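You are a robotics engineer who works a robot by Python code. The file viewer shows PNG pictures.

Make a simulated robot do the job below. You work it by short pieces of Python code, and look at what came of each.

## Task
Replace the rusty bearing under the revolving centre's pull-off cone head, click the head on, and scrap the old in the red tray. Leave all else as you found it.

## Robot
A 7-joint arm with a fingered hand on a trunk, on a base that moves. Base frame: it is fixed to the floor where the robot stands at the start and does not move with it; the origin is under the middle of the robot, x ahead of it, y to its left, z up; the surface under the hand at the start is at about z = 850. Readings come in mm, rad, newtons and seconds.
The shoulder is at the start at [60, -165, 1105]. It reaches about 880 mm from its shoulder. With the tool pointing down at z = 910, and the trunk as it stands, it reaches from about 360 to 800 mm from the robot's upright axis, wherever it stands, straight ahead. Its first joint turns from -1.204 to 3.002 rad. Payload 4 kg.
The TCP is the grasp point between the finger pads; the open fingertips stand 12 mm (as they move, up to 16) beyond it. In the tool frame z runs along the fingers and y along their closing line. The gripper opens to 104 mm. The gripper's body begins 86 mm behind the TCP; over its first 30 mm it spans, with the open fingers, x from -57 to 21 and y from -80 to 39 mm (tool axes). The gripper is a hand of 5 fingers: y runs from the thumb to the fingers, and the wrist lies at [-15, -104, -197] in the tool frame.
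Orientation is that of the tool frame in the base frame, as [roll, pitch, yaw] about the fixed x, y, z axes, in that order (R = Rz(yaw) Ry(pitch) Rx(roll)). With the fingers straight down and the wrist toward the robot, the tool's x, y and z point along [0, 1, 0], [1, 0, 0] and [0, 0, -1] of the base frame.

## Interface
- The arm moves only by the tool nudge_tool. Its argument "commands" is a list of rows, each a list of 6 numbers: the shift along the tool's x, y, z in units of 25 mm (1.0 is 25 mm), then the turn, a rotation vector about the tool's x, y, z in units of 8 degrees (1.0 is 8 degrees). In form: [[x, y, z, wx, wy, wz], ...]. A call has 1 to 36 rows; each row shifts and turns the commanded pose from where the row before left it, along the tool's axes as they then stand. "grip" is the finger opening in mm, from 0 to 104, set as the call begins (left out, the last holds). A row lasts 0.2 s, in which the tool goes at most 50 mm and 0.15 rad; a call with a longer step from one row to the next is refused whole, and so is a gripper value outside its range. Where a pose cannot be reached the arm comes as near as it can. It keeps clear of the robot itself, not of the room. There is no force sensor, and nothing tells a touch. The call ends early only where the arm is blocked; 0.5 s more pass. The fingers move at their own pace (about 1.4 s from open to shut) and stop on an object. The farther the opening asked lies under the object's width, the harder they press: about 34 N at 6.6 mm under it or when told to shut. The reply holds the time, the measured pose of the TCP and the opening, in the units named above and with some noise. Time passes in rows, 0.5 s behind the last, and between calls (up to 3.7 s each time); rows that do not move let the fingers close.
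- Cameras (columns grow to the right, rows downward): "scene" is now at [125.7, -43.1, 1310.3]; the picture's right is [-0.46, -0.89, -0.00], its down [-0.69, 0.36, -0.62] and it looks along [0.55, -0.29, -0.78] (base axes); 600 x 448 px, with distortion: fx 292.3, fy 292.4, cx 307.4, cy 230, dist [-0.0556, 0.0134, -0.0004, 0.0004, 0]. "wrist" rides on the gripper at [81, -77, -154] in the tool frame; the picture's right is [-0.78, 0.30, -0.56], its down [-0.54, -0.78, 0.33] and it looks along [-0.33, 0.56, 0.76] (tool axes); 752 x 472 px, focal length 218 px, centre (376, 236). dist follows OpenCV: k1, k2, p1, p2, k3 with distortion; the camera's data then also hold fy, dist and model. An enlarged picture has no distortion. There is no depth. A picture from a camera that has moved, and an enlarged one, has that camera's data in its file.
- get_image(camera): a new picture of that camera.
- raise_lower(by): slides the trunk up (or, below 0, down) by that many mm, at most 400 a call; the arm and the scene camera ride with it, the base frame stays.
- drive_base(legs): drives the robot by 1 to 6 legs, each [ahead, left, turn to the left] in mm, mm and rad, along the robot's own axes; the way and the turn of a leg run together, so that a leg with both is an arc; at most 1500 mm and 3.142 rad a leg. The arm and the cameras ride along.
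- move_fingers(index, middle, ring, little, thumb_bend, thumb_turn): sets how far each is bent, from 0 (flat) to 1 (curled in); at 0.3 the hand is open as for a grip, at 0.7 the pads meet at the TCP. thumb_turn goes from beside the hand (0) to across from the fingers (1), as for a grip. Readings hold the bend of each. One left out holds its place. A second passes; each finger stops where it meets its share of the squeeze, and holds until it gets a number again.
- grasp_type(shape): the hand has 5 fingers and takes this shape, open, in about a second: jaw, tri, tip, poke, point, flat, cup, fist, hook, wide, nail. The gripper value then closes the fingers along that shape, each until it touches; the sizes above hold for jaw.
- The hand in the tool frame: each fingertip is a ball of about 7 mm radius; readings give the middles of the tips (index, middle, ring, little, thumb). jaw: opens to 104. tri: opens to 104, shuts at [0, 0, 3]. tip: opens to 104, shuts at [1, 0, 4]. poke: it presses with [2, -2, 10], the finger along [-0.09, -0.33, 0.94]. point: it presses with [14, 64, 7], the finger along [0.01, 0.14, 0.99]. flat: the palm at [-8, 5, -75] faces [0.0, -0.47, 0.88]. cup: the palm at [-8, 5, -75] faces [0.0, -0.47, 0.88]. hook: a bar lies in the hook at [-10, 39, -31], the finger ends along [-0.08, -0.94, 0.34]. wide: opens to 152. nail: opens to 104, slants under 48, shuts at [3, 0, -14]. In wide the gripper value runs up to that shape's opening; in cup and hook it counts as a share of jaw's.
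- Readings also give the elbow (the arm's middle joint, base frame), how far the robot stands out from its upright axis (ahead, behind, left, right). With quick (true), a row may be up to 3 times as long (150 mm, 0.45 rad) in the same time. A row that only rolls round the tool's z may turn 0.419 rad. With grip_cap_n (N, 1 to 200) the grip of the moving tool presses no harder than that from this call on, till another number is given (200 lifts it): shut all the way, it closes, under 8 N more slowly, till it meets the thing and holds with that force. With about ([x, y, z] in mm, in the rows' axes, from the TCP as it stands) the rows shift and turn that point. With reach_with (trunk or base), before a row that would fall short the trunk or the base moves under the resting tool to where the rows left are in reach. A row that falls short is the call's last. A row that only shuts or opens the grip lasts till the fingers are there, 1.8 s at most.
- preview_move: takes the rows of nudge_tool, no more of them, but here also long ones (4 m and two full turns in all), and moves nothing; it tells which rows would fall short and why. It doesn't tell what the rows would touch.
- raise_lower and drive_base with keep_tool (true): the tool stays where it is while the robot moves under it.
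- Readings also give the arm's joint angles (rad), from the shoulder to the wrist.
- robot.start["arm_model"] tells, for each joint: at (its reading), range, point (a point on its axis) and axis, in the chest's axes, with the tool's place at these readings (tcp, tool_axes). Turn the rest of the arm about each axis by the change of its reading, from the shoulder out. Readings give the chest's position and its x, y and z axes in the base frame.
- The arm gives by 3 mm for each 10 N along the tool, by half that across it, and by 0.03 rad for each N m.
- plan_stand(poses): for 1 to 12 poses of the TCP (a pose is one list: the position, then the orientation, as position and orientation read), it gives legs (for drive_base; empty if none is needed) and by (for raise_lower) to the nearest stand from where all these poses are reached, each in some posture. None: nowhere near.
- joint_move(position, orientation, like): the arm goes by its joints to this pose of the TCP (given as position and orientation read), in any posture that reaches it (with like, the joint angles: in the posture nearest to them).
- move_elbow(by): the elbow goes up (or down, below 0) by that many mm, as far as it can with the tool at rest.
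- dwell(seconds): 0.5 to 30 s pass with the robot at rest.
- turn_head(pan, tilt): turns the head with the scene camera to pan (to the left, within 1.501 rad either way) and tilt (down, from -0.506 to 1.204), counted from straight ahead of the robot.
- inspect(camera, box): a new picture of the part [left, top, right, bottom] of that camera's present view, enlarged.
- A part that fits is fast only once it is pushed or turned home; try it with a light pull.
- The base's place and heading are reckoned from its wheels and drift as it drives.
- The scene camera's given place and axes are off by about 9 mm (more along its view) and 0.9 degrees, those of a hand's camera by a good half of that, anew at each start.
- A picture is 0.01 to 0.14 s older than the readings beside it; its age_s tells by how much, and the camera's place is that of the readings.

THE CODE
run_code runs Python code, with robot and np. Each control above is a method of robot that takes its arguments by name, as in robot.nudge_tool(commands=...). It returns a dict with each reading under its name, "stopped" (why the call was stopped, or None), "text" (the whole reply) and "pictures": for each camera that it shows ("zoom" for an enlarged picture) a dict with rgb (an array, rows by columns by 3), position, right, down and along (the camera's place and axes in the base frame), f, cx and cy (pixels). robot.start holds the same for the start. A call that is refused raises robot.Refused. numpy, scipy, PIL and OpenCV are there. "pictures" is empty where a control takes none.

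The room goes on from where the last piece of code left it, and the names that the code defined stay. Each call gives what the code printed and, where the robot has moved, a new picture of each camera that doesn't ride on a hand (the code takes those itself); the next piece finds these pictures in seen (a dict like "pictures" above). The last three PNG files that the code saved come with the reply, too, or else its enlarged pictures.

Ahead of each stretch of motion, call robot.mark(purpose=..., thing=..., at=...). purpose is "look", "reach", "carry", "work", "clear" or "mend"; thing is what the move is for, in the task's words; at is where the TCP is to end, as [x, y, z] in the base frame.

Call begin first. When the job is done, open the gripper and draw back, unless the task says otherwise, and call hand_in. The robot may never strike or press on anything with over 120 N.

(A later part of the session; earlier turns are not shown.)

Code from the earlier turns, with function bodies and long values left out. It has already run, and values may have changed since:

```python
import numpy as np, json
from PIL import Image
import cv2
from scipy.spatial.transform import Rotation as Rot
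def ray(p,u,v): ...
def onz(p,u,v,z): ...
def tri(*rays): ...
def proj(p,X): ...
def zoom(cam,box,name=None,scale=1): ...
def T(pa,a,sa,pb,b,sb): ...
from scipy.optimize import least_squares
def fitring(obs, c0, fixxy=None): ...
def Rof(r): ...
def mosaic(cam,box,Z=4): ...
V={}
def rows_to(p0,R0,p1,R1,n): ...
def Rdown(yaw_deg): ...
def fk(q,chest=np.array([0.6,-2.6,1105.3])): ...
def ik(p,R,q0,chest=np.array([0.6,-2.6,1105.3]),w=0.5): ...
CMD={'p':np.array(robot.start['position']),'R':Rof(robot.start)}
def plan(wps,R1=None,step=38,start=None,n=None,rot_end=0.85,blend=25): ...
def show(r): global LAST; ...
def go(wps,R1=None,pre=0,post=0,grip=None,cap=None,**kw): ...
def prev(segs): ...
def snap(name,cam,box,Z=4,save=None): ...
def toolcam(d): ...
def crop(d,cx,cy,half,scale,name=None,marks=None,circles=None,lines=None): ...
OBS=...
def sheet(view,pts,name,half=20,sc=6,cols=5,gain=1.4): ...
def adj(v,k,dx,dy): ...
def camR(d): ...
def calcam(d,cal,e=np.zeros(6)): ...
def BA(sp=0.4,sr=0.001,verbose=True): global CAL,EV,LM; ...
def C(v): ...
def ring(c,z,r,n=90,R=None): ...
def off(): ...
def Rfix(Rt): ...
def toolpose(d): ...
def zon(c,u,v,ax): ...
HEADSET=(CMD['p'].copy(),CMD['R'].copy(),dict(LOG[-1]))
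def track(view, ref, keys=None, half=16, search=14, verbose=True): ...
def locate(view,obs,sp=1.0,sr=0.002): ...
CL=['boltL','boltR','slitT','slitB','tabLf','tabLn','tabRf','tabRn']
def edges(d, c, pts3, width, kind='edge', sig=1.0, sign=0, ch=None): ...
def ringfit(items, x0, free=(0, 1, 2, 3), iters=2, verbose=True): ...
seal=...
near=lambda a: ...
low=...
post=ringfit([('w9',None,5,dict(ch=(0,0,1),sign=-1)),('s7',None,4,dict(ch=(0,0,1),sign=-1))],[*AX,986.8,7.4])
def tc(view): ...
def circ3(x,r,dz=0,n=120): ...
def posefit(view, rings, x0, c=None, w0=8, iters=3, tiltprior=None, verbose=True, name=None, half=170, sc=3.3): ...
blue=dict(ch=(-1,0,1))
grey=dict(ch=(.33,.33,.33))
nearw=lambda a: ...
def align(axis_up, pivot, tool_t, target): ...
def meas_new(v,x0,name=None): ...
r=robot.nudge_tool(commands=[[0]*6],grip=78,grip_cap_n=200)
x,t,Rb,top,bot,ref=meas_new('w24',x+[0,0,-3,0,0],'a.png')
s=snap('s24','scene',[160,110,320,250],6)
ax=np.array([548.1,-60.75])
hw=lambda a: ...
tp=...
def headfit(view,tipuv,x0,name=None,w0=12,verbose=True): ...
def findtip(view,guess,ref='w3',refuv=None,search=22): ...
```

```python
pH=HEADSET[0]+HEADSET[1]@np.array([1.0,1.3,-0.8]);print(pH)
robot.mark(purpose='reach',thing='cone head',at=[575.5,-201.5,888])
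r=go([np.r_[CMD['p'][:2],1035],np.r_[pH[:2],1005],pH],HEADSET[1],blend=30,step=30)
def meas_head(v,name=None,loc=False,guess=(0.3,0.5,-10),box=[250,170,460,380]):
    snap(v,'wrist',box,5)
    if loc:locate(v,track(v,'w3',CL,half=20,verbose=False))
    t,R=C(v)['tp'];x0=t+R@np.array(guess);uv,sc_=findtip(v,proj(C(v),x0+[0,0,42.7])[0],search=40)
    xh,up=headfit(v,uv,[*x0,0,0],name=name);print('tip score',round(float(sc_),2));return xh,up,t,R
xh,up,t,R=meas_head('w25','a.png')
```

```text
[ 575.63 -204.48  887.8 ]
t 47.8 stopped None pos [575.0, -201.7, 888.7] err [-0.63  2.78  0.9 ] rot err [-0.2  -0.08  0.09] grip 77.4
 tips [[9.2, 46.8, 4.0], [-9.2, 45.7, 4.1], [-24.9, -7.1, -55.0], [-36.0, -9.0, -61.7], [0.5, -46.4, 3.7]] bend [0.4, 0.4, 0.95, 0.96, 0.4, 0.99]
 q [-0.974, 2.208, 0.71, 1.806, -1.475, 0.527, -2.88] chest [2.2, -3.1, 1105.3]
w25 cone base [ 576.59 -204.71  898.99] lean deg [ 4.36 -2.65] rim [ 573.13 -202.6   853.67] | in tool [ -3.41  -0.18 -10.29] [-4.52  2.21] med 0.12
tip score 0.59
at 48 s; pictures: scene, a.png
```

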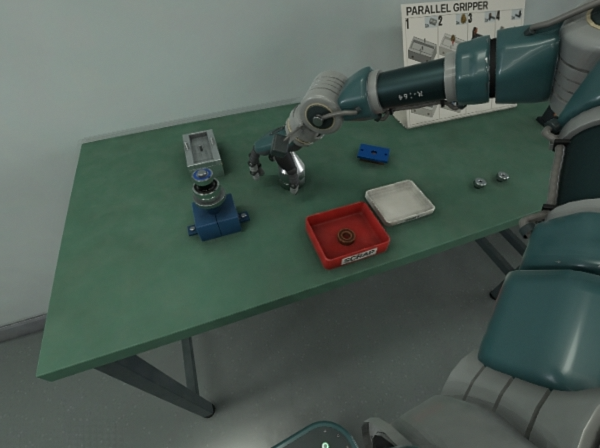

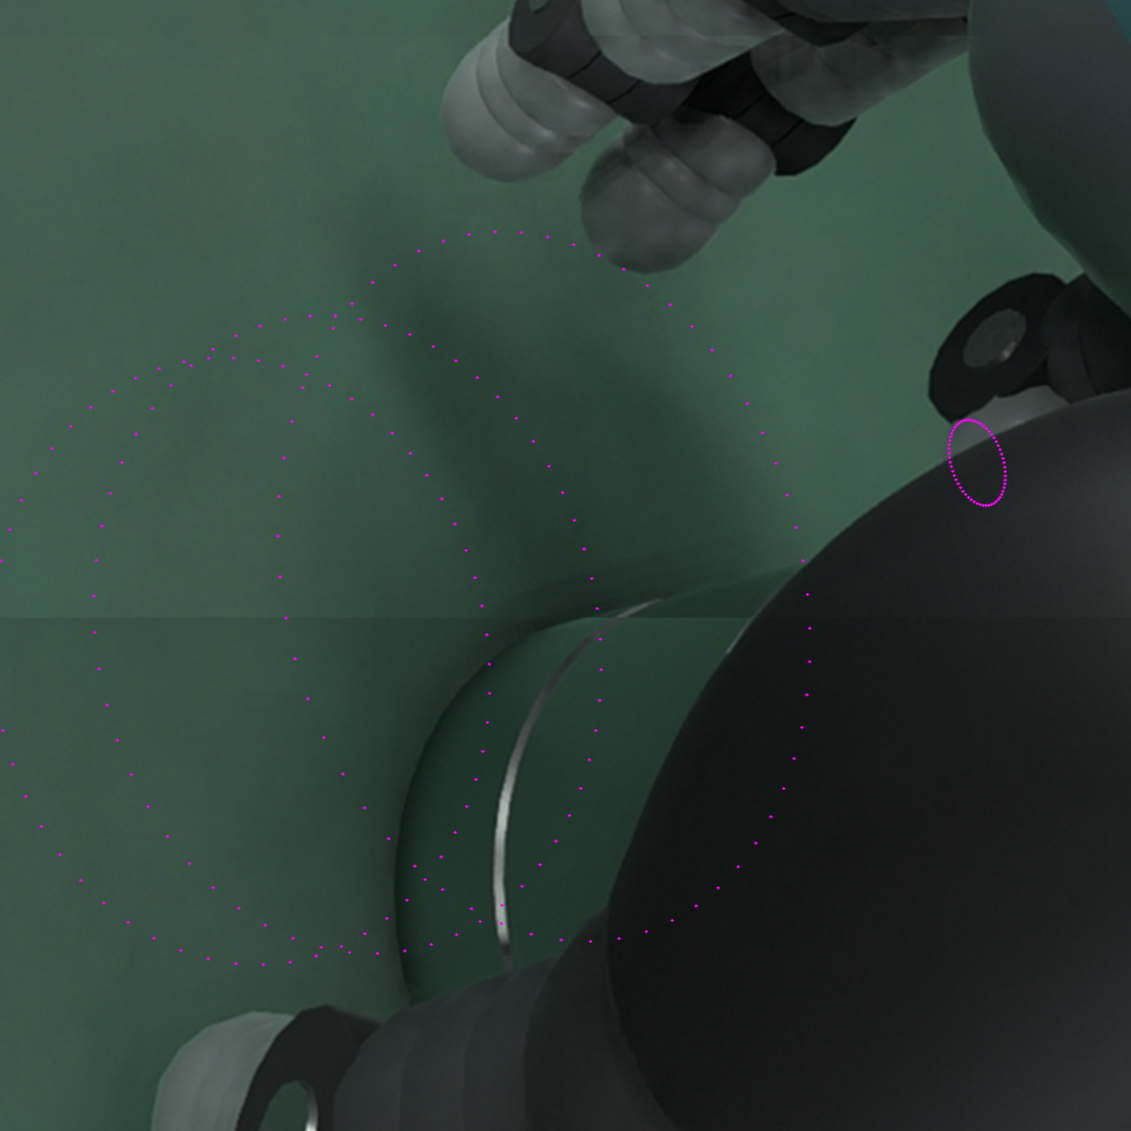

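```python
s=snap('s25','scene',[230,110,340,220],6,'a.png');s['twin']='w25'
Image.fromarray(V['w25']['rgb']).save('b.png')
crop(V['s25'],340,370,170,3.2,'a.png')
c=C('w25');t,R=c['tp']
X=onz(c,600,560,852);print(X)
rr=ringfit([('w25',lambda a:(a>100)&(a<200),30,dict(kind='ridge'))],[590,-240,870.3,28.76],free=(0,1),iters=4)
print('in tool',R.T@(rr[:3]-t))
crop(V['w25'],650,650,300,2,'c.png',lines=[proj(c,ring(rr[:2],z,r_)) for z,r_ in((870.3,28.76),(852.6,29),(898,29))])
print(np.array(plan([np.r_[549.6,-61.8,1035],np.r_[pH[:2],1005],pH],HEADSET[1],blend=30,step=30,start=(np.array([549.6,-61.8,977.7]),HEADSET[1]))[0])[:,:3]*25)
```

```text
[ 590.94 -206.14  852.  ]
ring [ 580.54 -231.04  870.3    28.76] med res 1.29 12
in tool [-28.15  -9.83  18.46]
[[  0.02  -0.03  -9.38]
 [ -0.    -0.07 -20.09]
 [-11.51  -4.19 -21.69]
 [-24.87  -8.88   1.84]
 [-24.71  -8.81   5.41]
 [-24.71  -8.81   5.41]
 [-24.7   -8.8    5.49]
 [-20.75  -7.36  14.03]
 [ -5.35  -1.82  25.74]
 [ -0.05   0.08  26.79]
 [ -0.05   0.08  26.79]
 [ -0.04   0.06  20.09]
 [ -0.02   0.03   9.38]]
at 48 s; pictures: b.png, a.png, c.png
```

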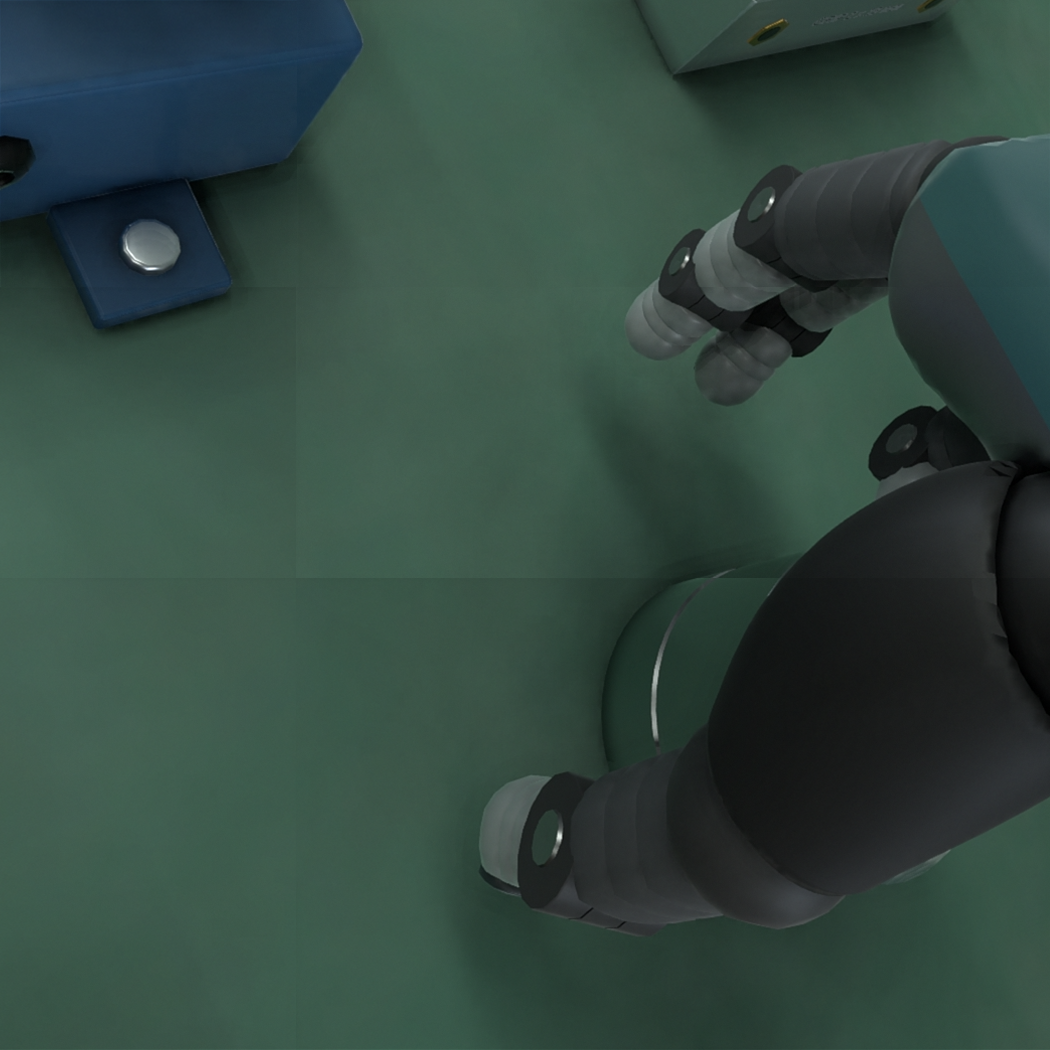

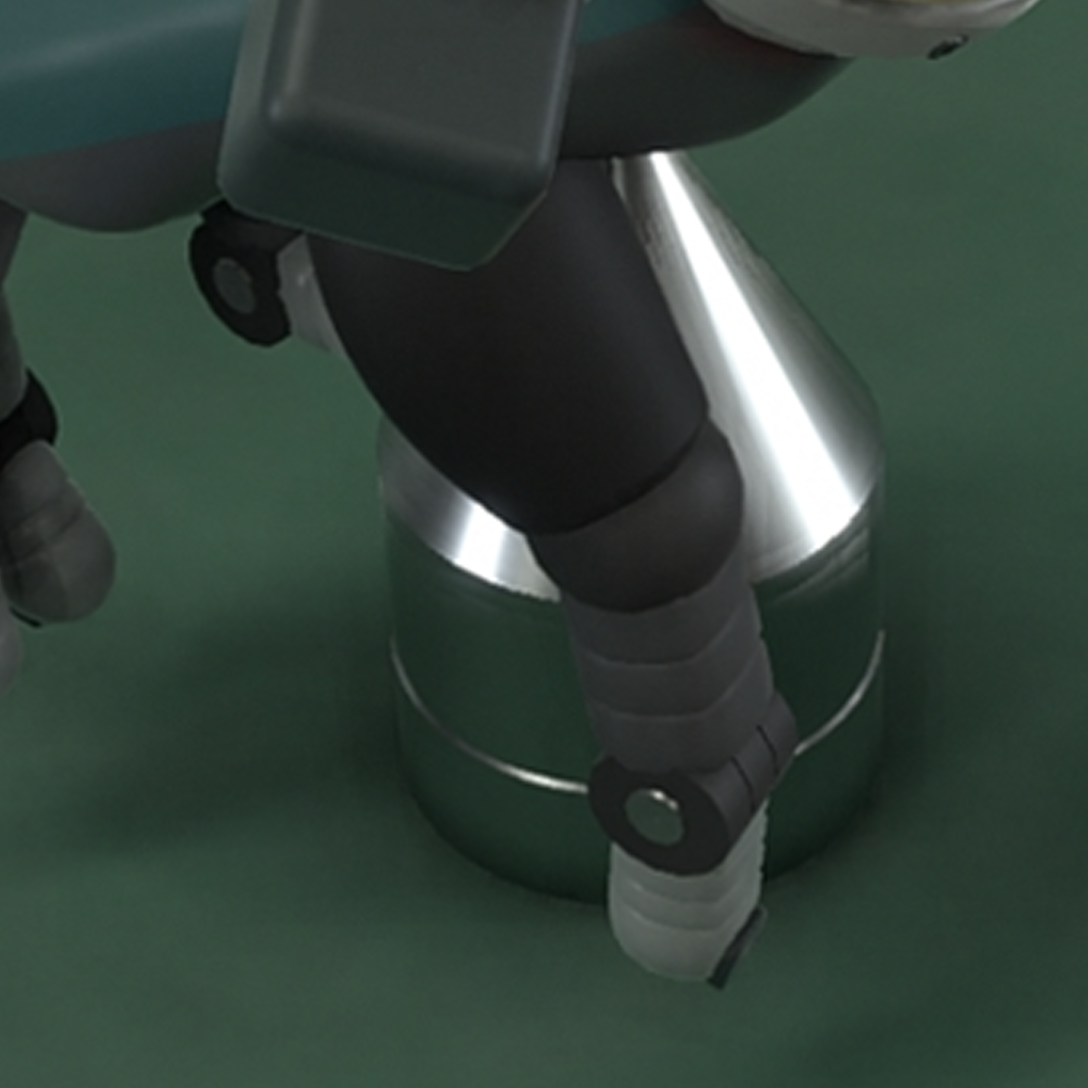

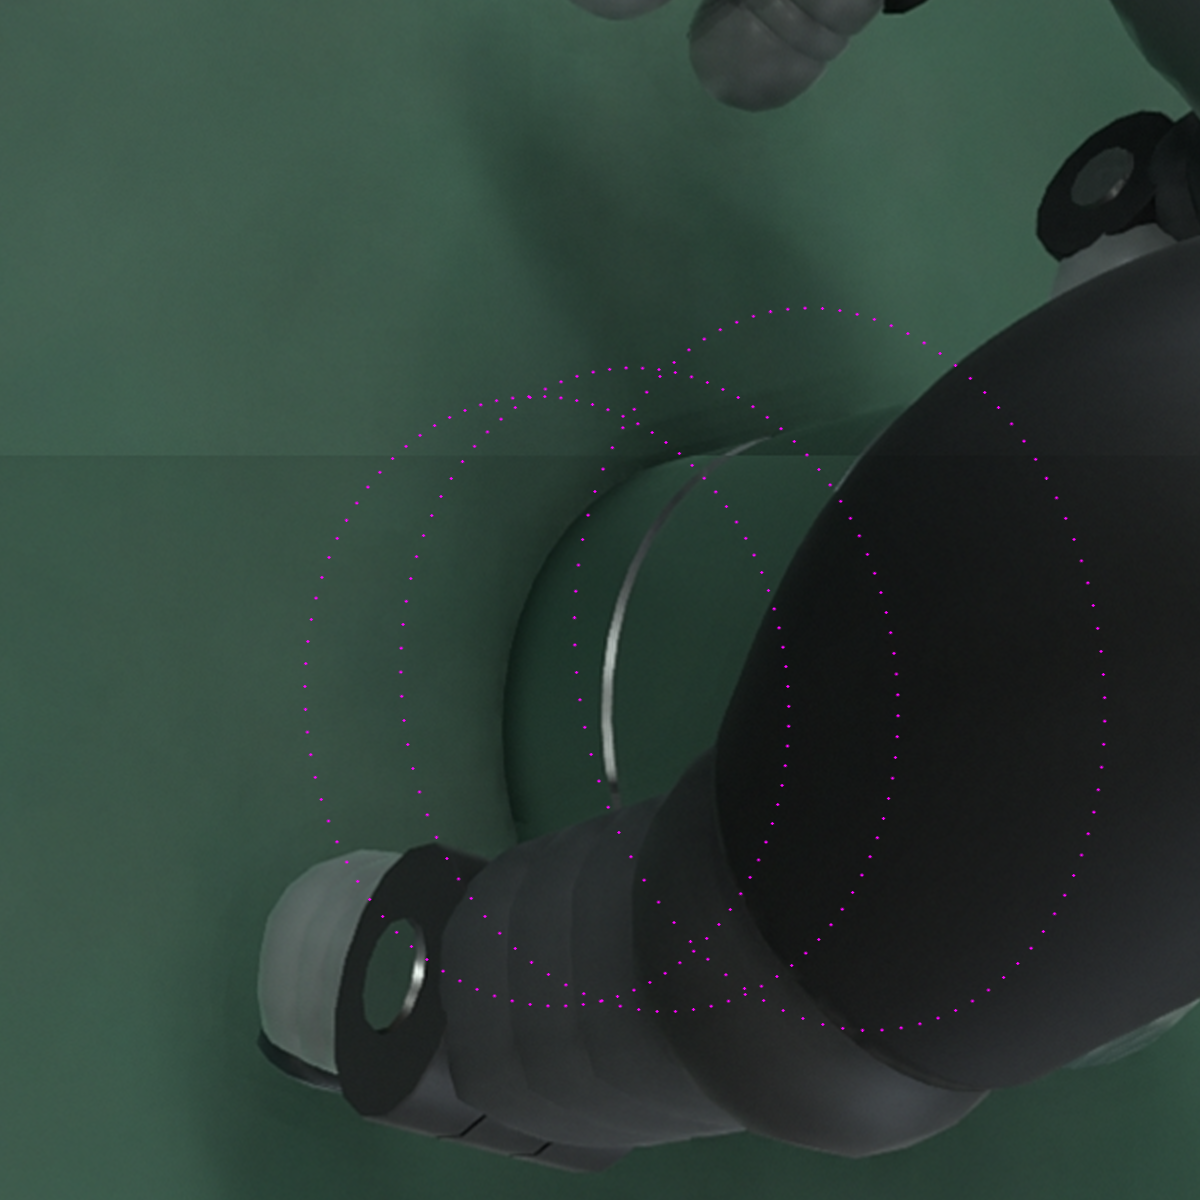

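```python
cs=C('s25')
def fitxy(obs,z,r_,x0):
    def res(x): return np.concatenate([[np.hypot(*(onz(c_,u,v,z)[:2]-x))-r_ for u,v in pts] for c_,pts in obs])
    s=least_squares(res,x0);return s.x,np.abs(s.fun).max()
pw=[(350+u/2,350+v/2) for u,v in[(770,437),(700,475),(650,535),(618,610),(608,700),(613,785)]]
ps=[(170+u/3.2,200+v/3.2) for u,v in[(394,655),(430,720),(500,765),(570,785),(810,742),(860,695),(881,645)]]
for o_ in([(c,pw)],[(cs,ps)]):
    xy,e=fitxy(o_,870.3,28.76,[595,-250]);print(xy,e,'in tool',R.T@(np.r_[xy,898]-t))
xy,e=fitxy([(c,pw)],870.3,28.76,[595,-250])
crop(V['w25'],700,680,300,2,'a.png',lines=[proj(c,ring(xy,z,r_)) for z,r_ in((870.3,28.76),(852.6,29),(898,29),(940.7,3))])
crop(V['s25'],340,370,170,3.2,'b.png',lines=[proj(cs,ring(xy,z,r_)) for z,r_ in((870.3,28.76),(852.6,29),(898,29),(940.7,3))])
z=zoom('scene',[160,145,270,245],'c.png',1.5)
for yaw in(30,20,10):print(yaw,prev([([np.r_[CMD['p'][:2],960],np.r_[xy,960],np.r_[xy,888]],Rdown(yaw))]))
```

```text
[ 595.15 -247.83] 0.17287092756751576 in tool [-50.02  -5.72  -9.24]
[ 593.78 -247.87] 0.1967735475471173 in tool [-49.37  -6.93  -9.24]
30 (4, 'would fall short: row 3, 4 (row 3: joint 1, 7 at its end (1 is at the shoulder); short by 43.0 mm and 0.017 rad; another posture of the arm reaches the last pose; with reach_with the robot looks for a place from which the rows are in reach)')
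20 (4, 'every row is in reach')
10 (6, 'every row is in reach')
at 48 s; pictures: scene, a.png, b.png, c.png
```

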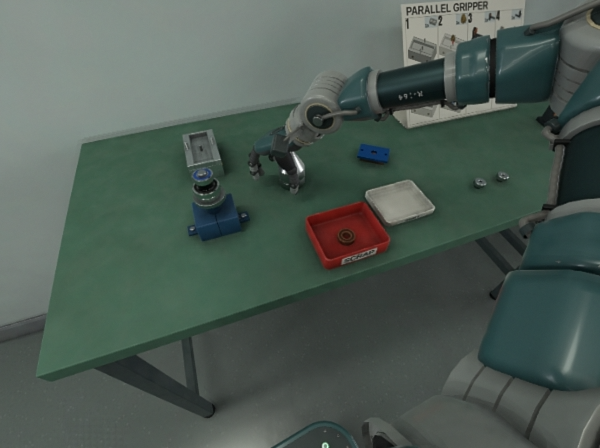

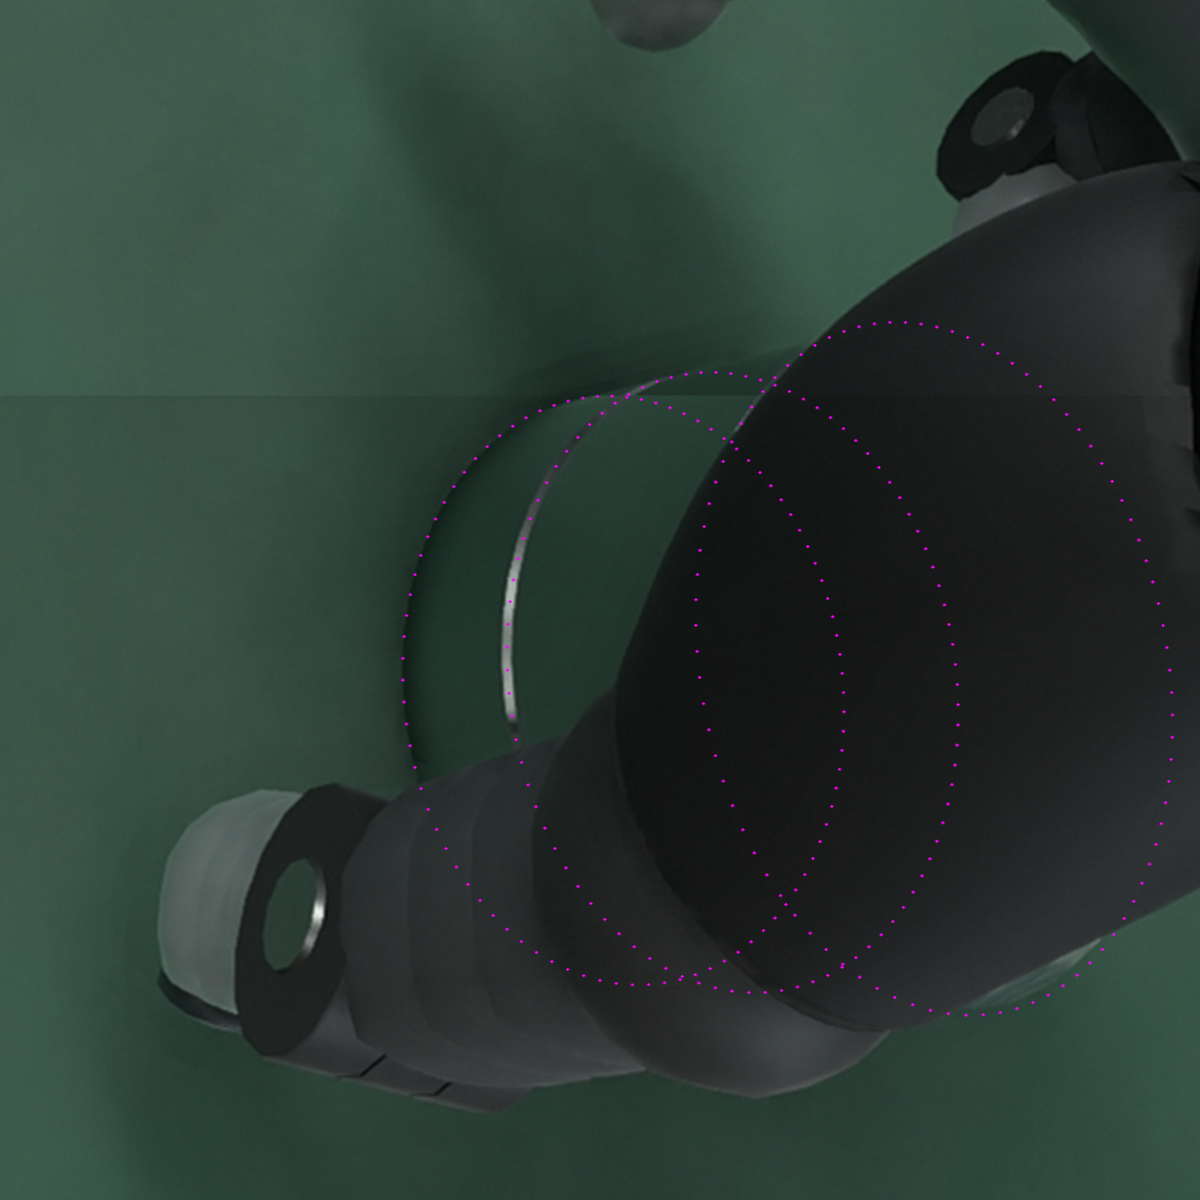

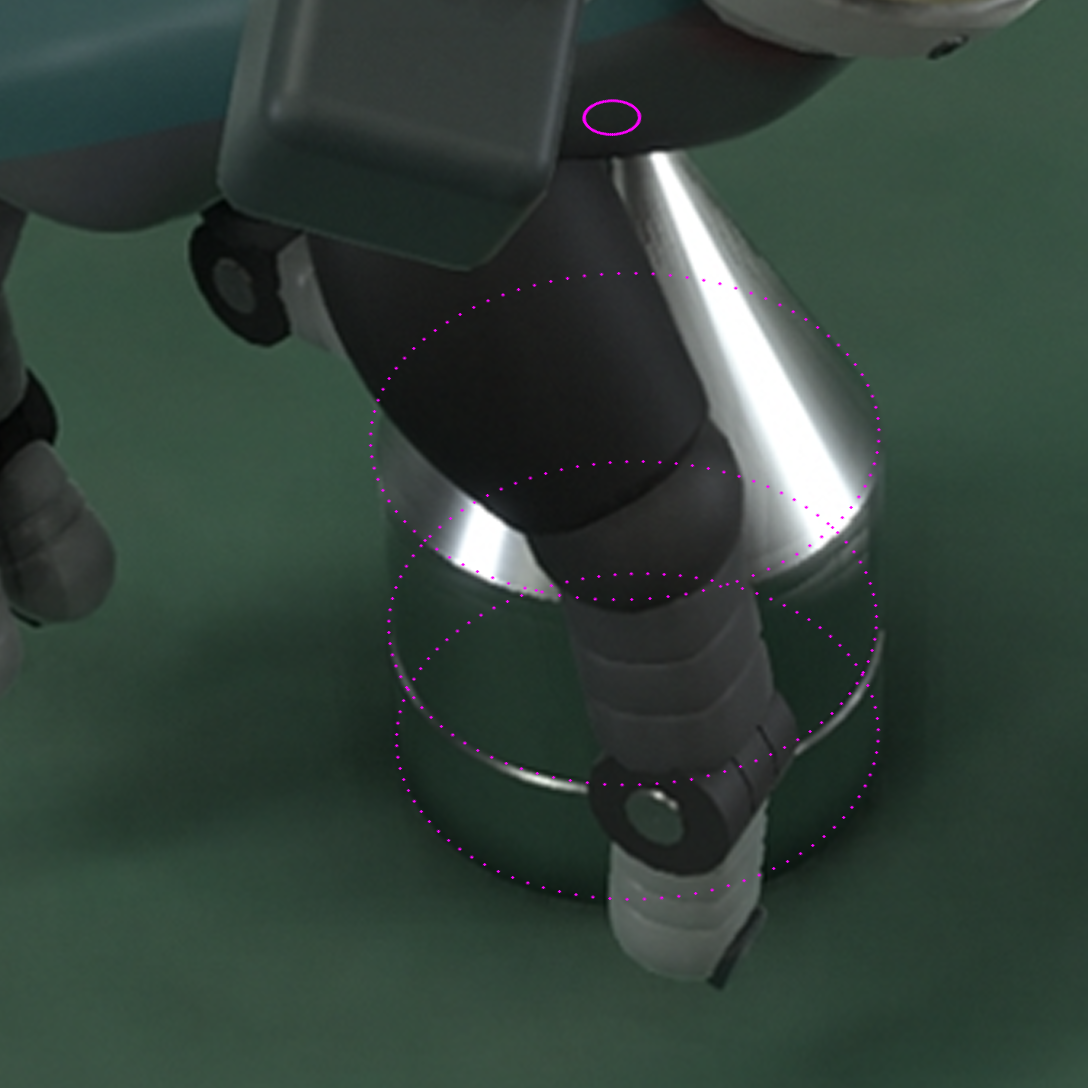

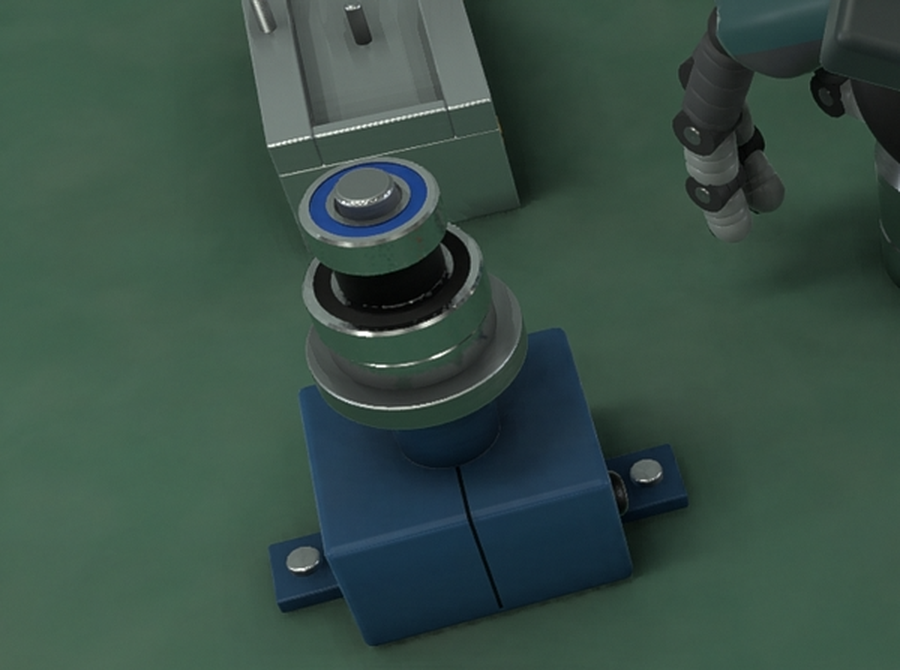

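```python
robot.mark(purpose='mend',thing='cone head',at=[595,-248,888])
o=off();R1=Rot.from_rotvec(np.radians([0.1,0.1,0])).as_matrix()@Rdown(17)
r=go([CMD['p']+R@np.array([4,0,-50]),np.r_[xy-o[:2],940]],R1,blend=15,step=16,rot_end=1)
snap('w26','wrist',[250,170,460,380],5,'a.png')
c=C('w26');t,R=c['tp']
crop(V['w26'],600,550,280,2,'a.png',lines=[proj(c,ring(xy,z,r_,50)) for z,r_ in((870.3,28.76),(852.6,29),(898,29),(940.7,3))])
```

```text
t 50.0 stopped None pos [595.7, -248.7, 940.9] err [-0.08  1.91  0.9 ] rot err [0.4  0.02 0.14] grip 77.4
 tips [[9.2, 46.8, 4.0], [-9.2, 45.7, 4.1], [-24.9, -7.1, -55.0], [-36.0, -9.0, -61.7], [0.5, -46.4, 3.7]] bend [0.4, 0.4, 0.95, 0.96, 0.4, 0.99]
 q [-0.845, 2.189, 0.677, 1.735, -1.445, 0.644, -2.751] chest [2.2, -3.4, 1105.4]
at 50 s; pictures: scene, a.png
```

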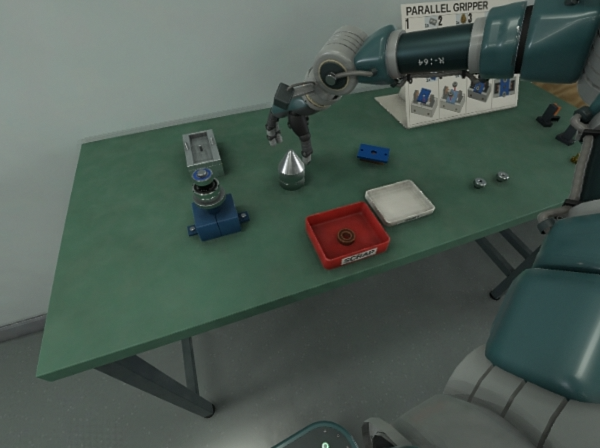

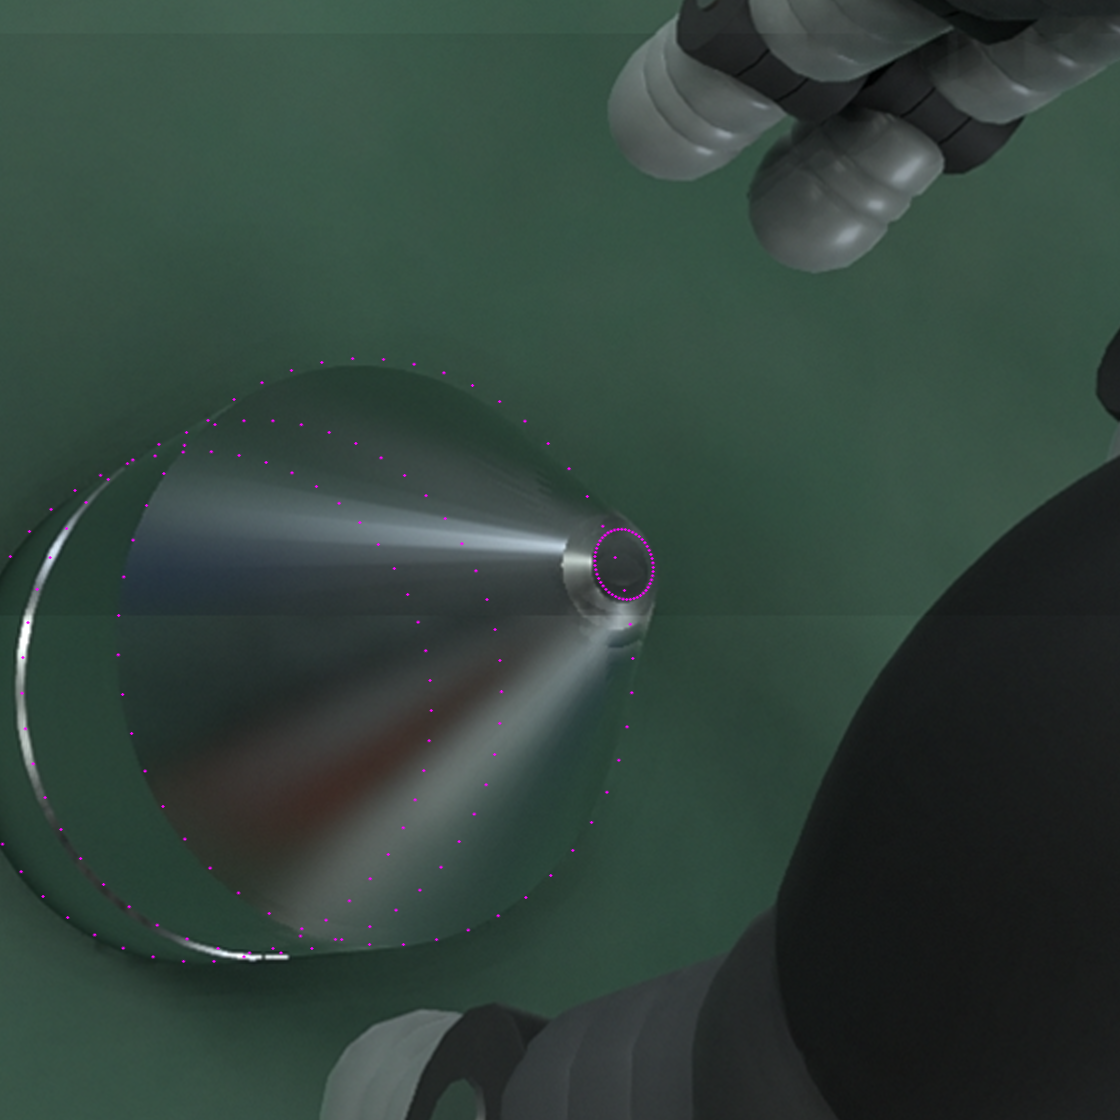

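```python
xh,up=headfit('w26',np.array([320+623/2,270+565/2]),[*xy,898,0,0])
robot.mark(purpose='reach',thing='cone head',at=[595,-248,888])
Rt=Rdown(17);Q=Rot.from_rotvec(np.cross(-R[:,2],[0,0,1])*0.8).as_matrix()
tgt=xh[:3]-Rt@np.array([0.3,0.5,-10])
r=go([CMD['p']+(tgt-t)],Q@CMD['R'],n=6)
xh,up,t,R=meas_head('w27','a.png')
```

```text
w26 cone base [ 594.81 -247.91  898.14] lean deg [0.1  0.17] rim [ 594.73 -248.05  852.64] | in tool [ 0.71 -0.52 42.77] [0.55 0.02] med 0.043
t 51.6 stopped None pos [593.8, -248.8, 887.4] err [-0.71  1.45  0.16] rot err [-0.1   0.22  0.14] grip 77.4
 tips [[9.2, 46.8, 4.0], [-9.2, 45.7, 4.1], [-24.9, -7.1, -55.0], [-36.0, -9.0, -61.7], [0.5, -46.4, 3.7]] bend [0.4, 0.4, 0.95, 0.96, 0.4, 0.99]
 q [-0.923, 2.213, 0.614, 1.752, -1.581, 0.522, -2.635] chest [2.3, -3.3, 1105.4]
w27 cone base [ 595.8  -248.55  896.95] lean deg [0.02 0.26] rim [ 595.79 -248.75  851.45] | in tool [-0.38  1.96 -9.55] [ 0.09 -0.05] med 0.039
tip score 0.73
at 52 s; pictures: scene, a.png
```

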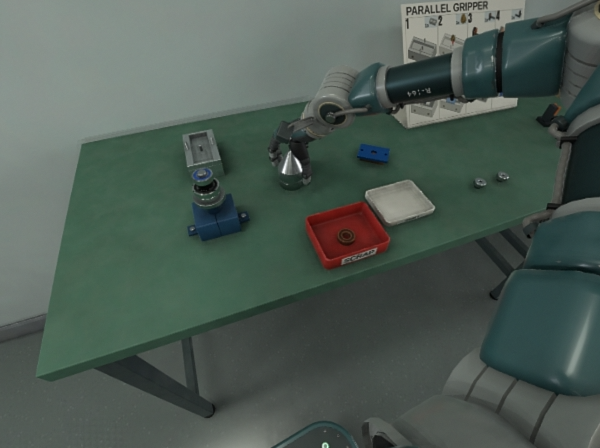

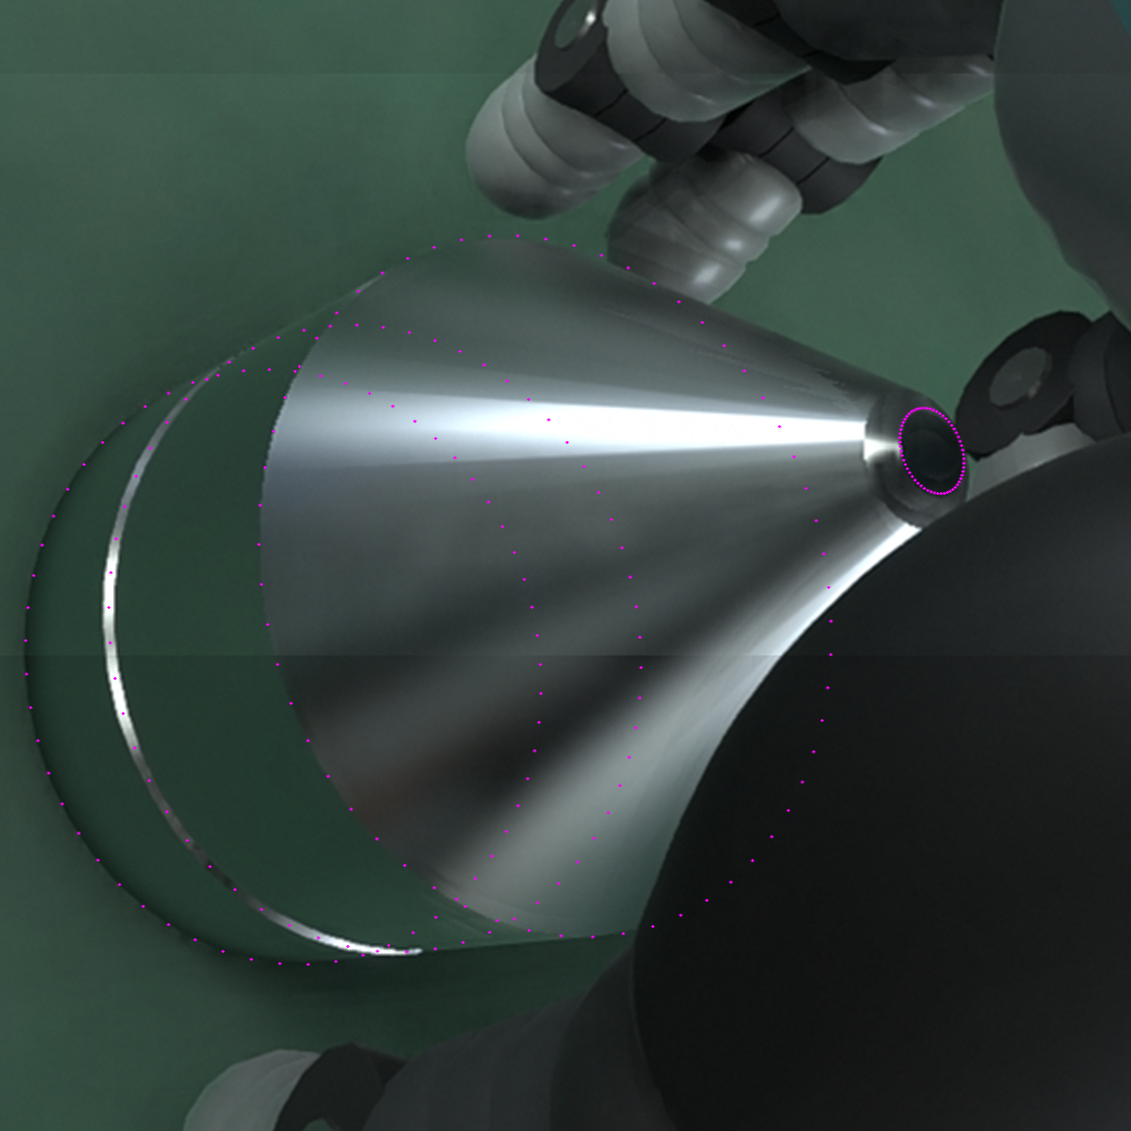

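```python
r=go([CMD['p']+R@np.array([-0.4,1.2,0])],grip=30,n=1,post=5)
xh,up,t,R=meas_head('w28')
if r['grip_width']>33:
    robot.mark(purpose='carry',thing='cone head',at=[548,-61,1035])
    r=go([CMD['p']+[0,0,40]],n=4)
    xh,up,t,R=meas_head('w29','a.png')
```

```text
t 53.3 stopped None pos [594.9, -247.8, 888.1] err [-0.87  2.48  0.86] rot err [-0.13  0.33  0.2 ] grip 40.9
 tips [[9.2, 31.1, 4.3], [-9.2, 32.2, 3.6], [-24.4, -7.1, -62.1], [-36.5, -8.5, -68.1], [0.1, -31.7, 2.8]] bend [0.52, 0.51, 0.99, 1.0, 0.55, 1.0]
 q [-0.929, 2.218, 0.616, 1.747, -1.576, 0.522, -2.641] chest [2.2, -3.2, 1105.3]
w28 cone base [ 595.51 -248.33  897.9 ] lean deg [0.07 0.18] rim [ 595.45 -248.48  852.4 ] | in tool [-0.72  0.37 -9.8 ] [-0.04 -0.16] med 0.041
tip score 0.73
t 54.5 stopped None pos [594.8, -247.3, 928.0] err [-0.97  2.98  0.76] rot err [-0.1   0.22  0.2 ] grip 41.0
 tips [[9.2, 31.1, 4.3], [-9.3, 32.1, 4.4], [-25.3, -5.2, -64.8], [-36.3, -6.2, -70.5], [0.1, -31.7, 2.8]] bend [0.52, 0.51, 1.0, 1.0, 0.55, 1.0]
 q [-0.845, 2.204, 0.639, 1.752, -1.485, 0.606, -2.709] chest [3.5, -4.3, 1105.7]
w29 cone base [ 595.32 -248.02  937.49] lean deg [-0.35  0.  ] rim [ 595.59 -248.02  891.99] | in tool [-0.87  0.27 -9.48] [-0.08 -0.39] med 0.023
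tip score 0.77
at 55 s; pictures: scene, a.png
```

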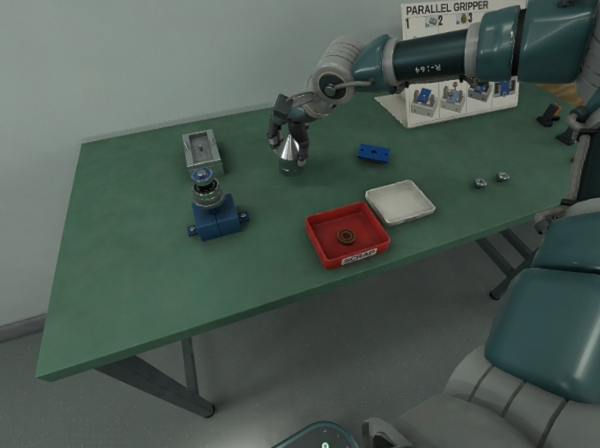

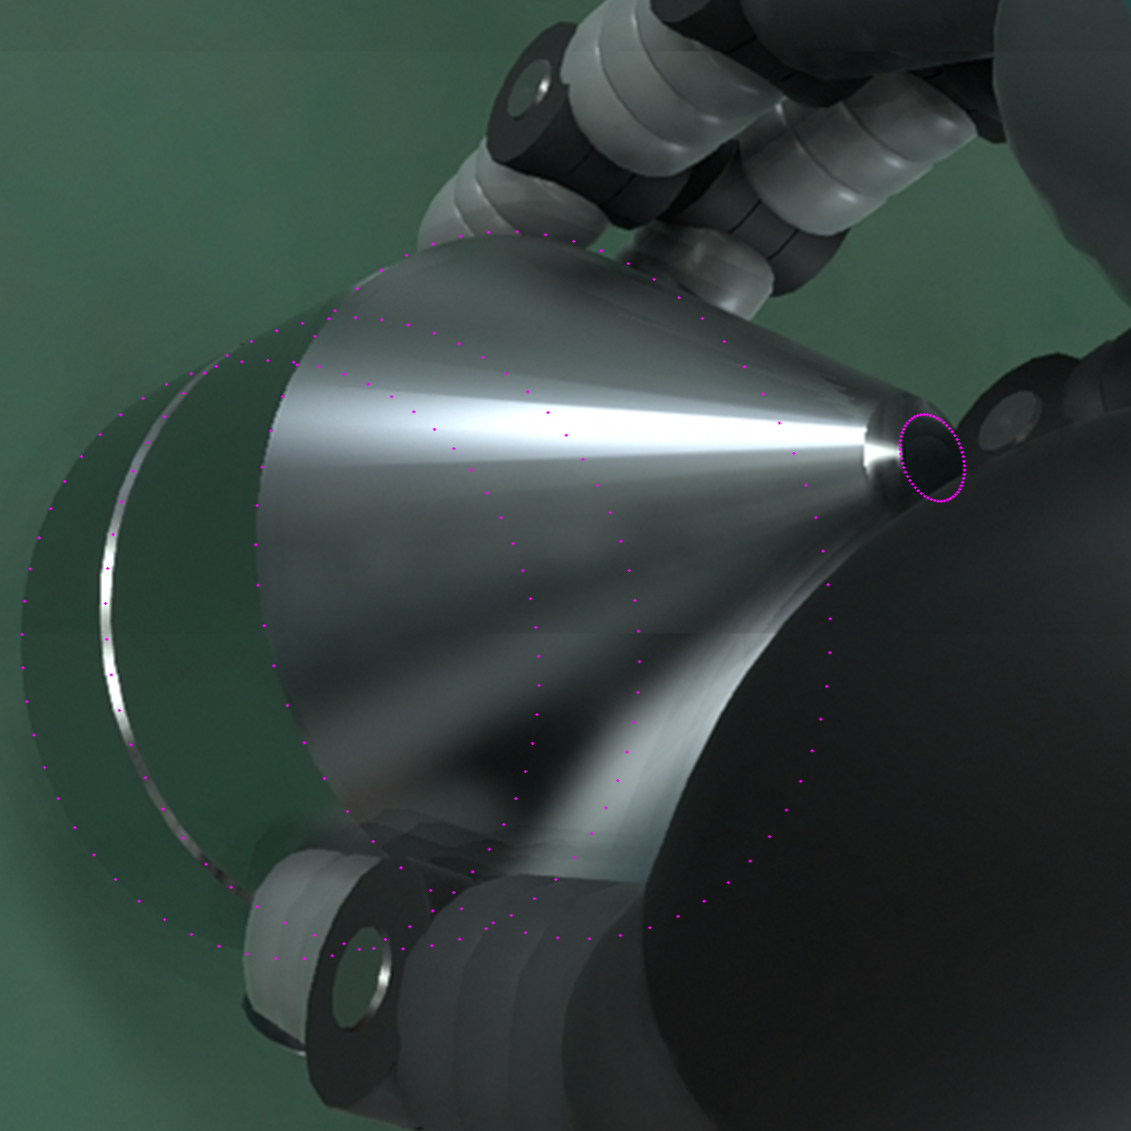

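```python
AX=np.array([548.1,-60.72])
o=np.array([-1.5,1.5,0.8]);Rt=Rdown(30)
R1=Rot.from_rotvec(np.radians([0,0.3,0])).as_matrix()@Rt
tg=np.r_[AX,1032]-np.r_[(Rt@np.array([-0.85,0.4,0]))[:2],0]
wps=[np.r_[CMD['p'][:2]+[-5,15],1062],np.r_[tg[:2],1062]-o,tg-o]
print(robot.preview_move(commands=plan(wps,R1,blend=45,step=28)[0])['text'])
r=go(wps,R1,blend=45,step=28)
xh,up,t,R=meas_head('w30',loc=True,guess=(-0.85,0.3,-9.5))
Image.fromarray(V['w30']['rgb']).save('a.png')
s=snap('s30','scene',[150,90,270,250],6,'b.png');s['twin']='w30';locate('s30',track('s30','s1',CL,verbose=False))
```

```text
every row is in reach
fingertips at the last pose, as now bent (base frame): [[569.0, -37.0, 1028.0], [580.0, -53.0, 1028.0], [556.0, -84.0, 1097.0], [561.0, -95.0, 1102.0], [519.0, -76.0, 1029.0]]
t 57.7 stopped None pos [547.3, -57.9, 1030.8] err [-1.53  3.78 -0.4 ] rot err [ 0.01  0.14 -0.19] grip 40.1
 tips [[8.8, 30.0, 4.6], [-9.3, 32.1, 4.4], [-25.6, -4.3, -64.8], [-36.3, -6.2, -70.5], [-0.8, -31.7, 2.8]] bend [0.52, 0.51, 1.0, 1.0, 0.55, 1.0]
 q [-0.799, 2.456, 0.963, 1.874, -1.388, 0.799, -2.538] chest [3.2, -3.3, 1105.0]
w30 pose corr [-0.33 -1.07  0.88] [-0.05  0.   -0.03] rms px 0.36
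w30 cone base [ 549.27  -60.47 1038.94] lean deg [ 0.77 -0.1 ] rim [548.66 -60.39 993.44] | in tool [-2.42  1.2  -7.27] [-0.3   0.32] med 0.046
tip score 0.71
s30 pose corr [ 0.3  -0.24 -0.19] [-0.01  0.    0.04] rms px 0.44
at 58 s; pictures: scene, a.png, b.png
```

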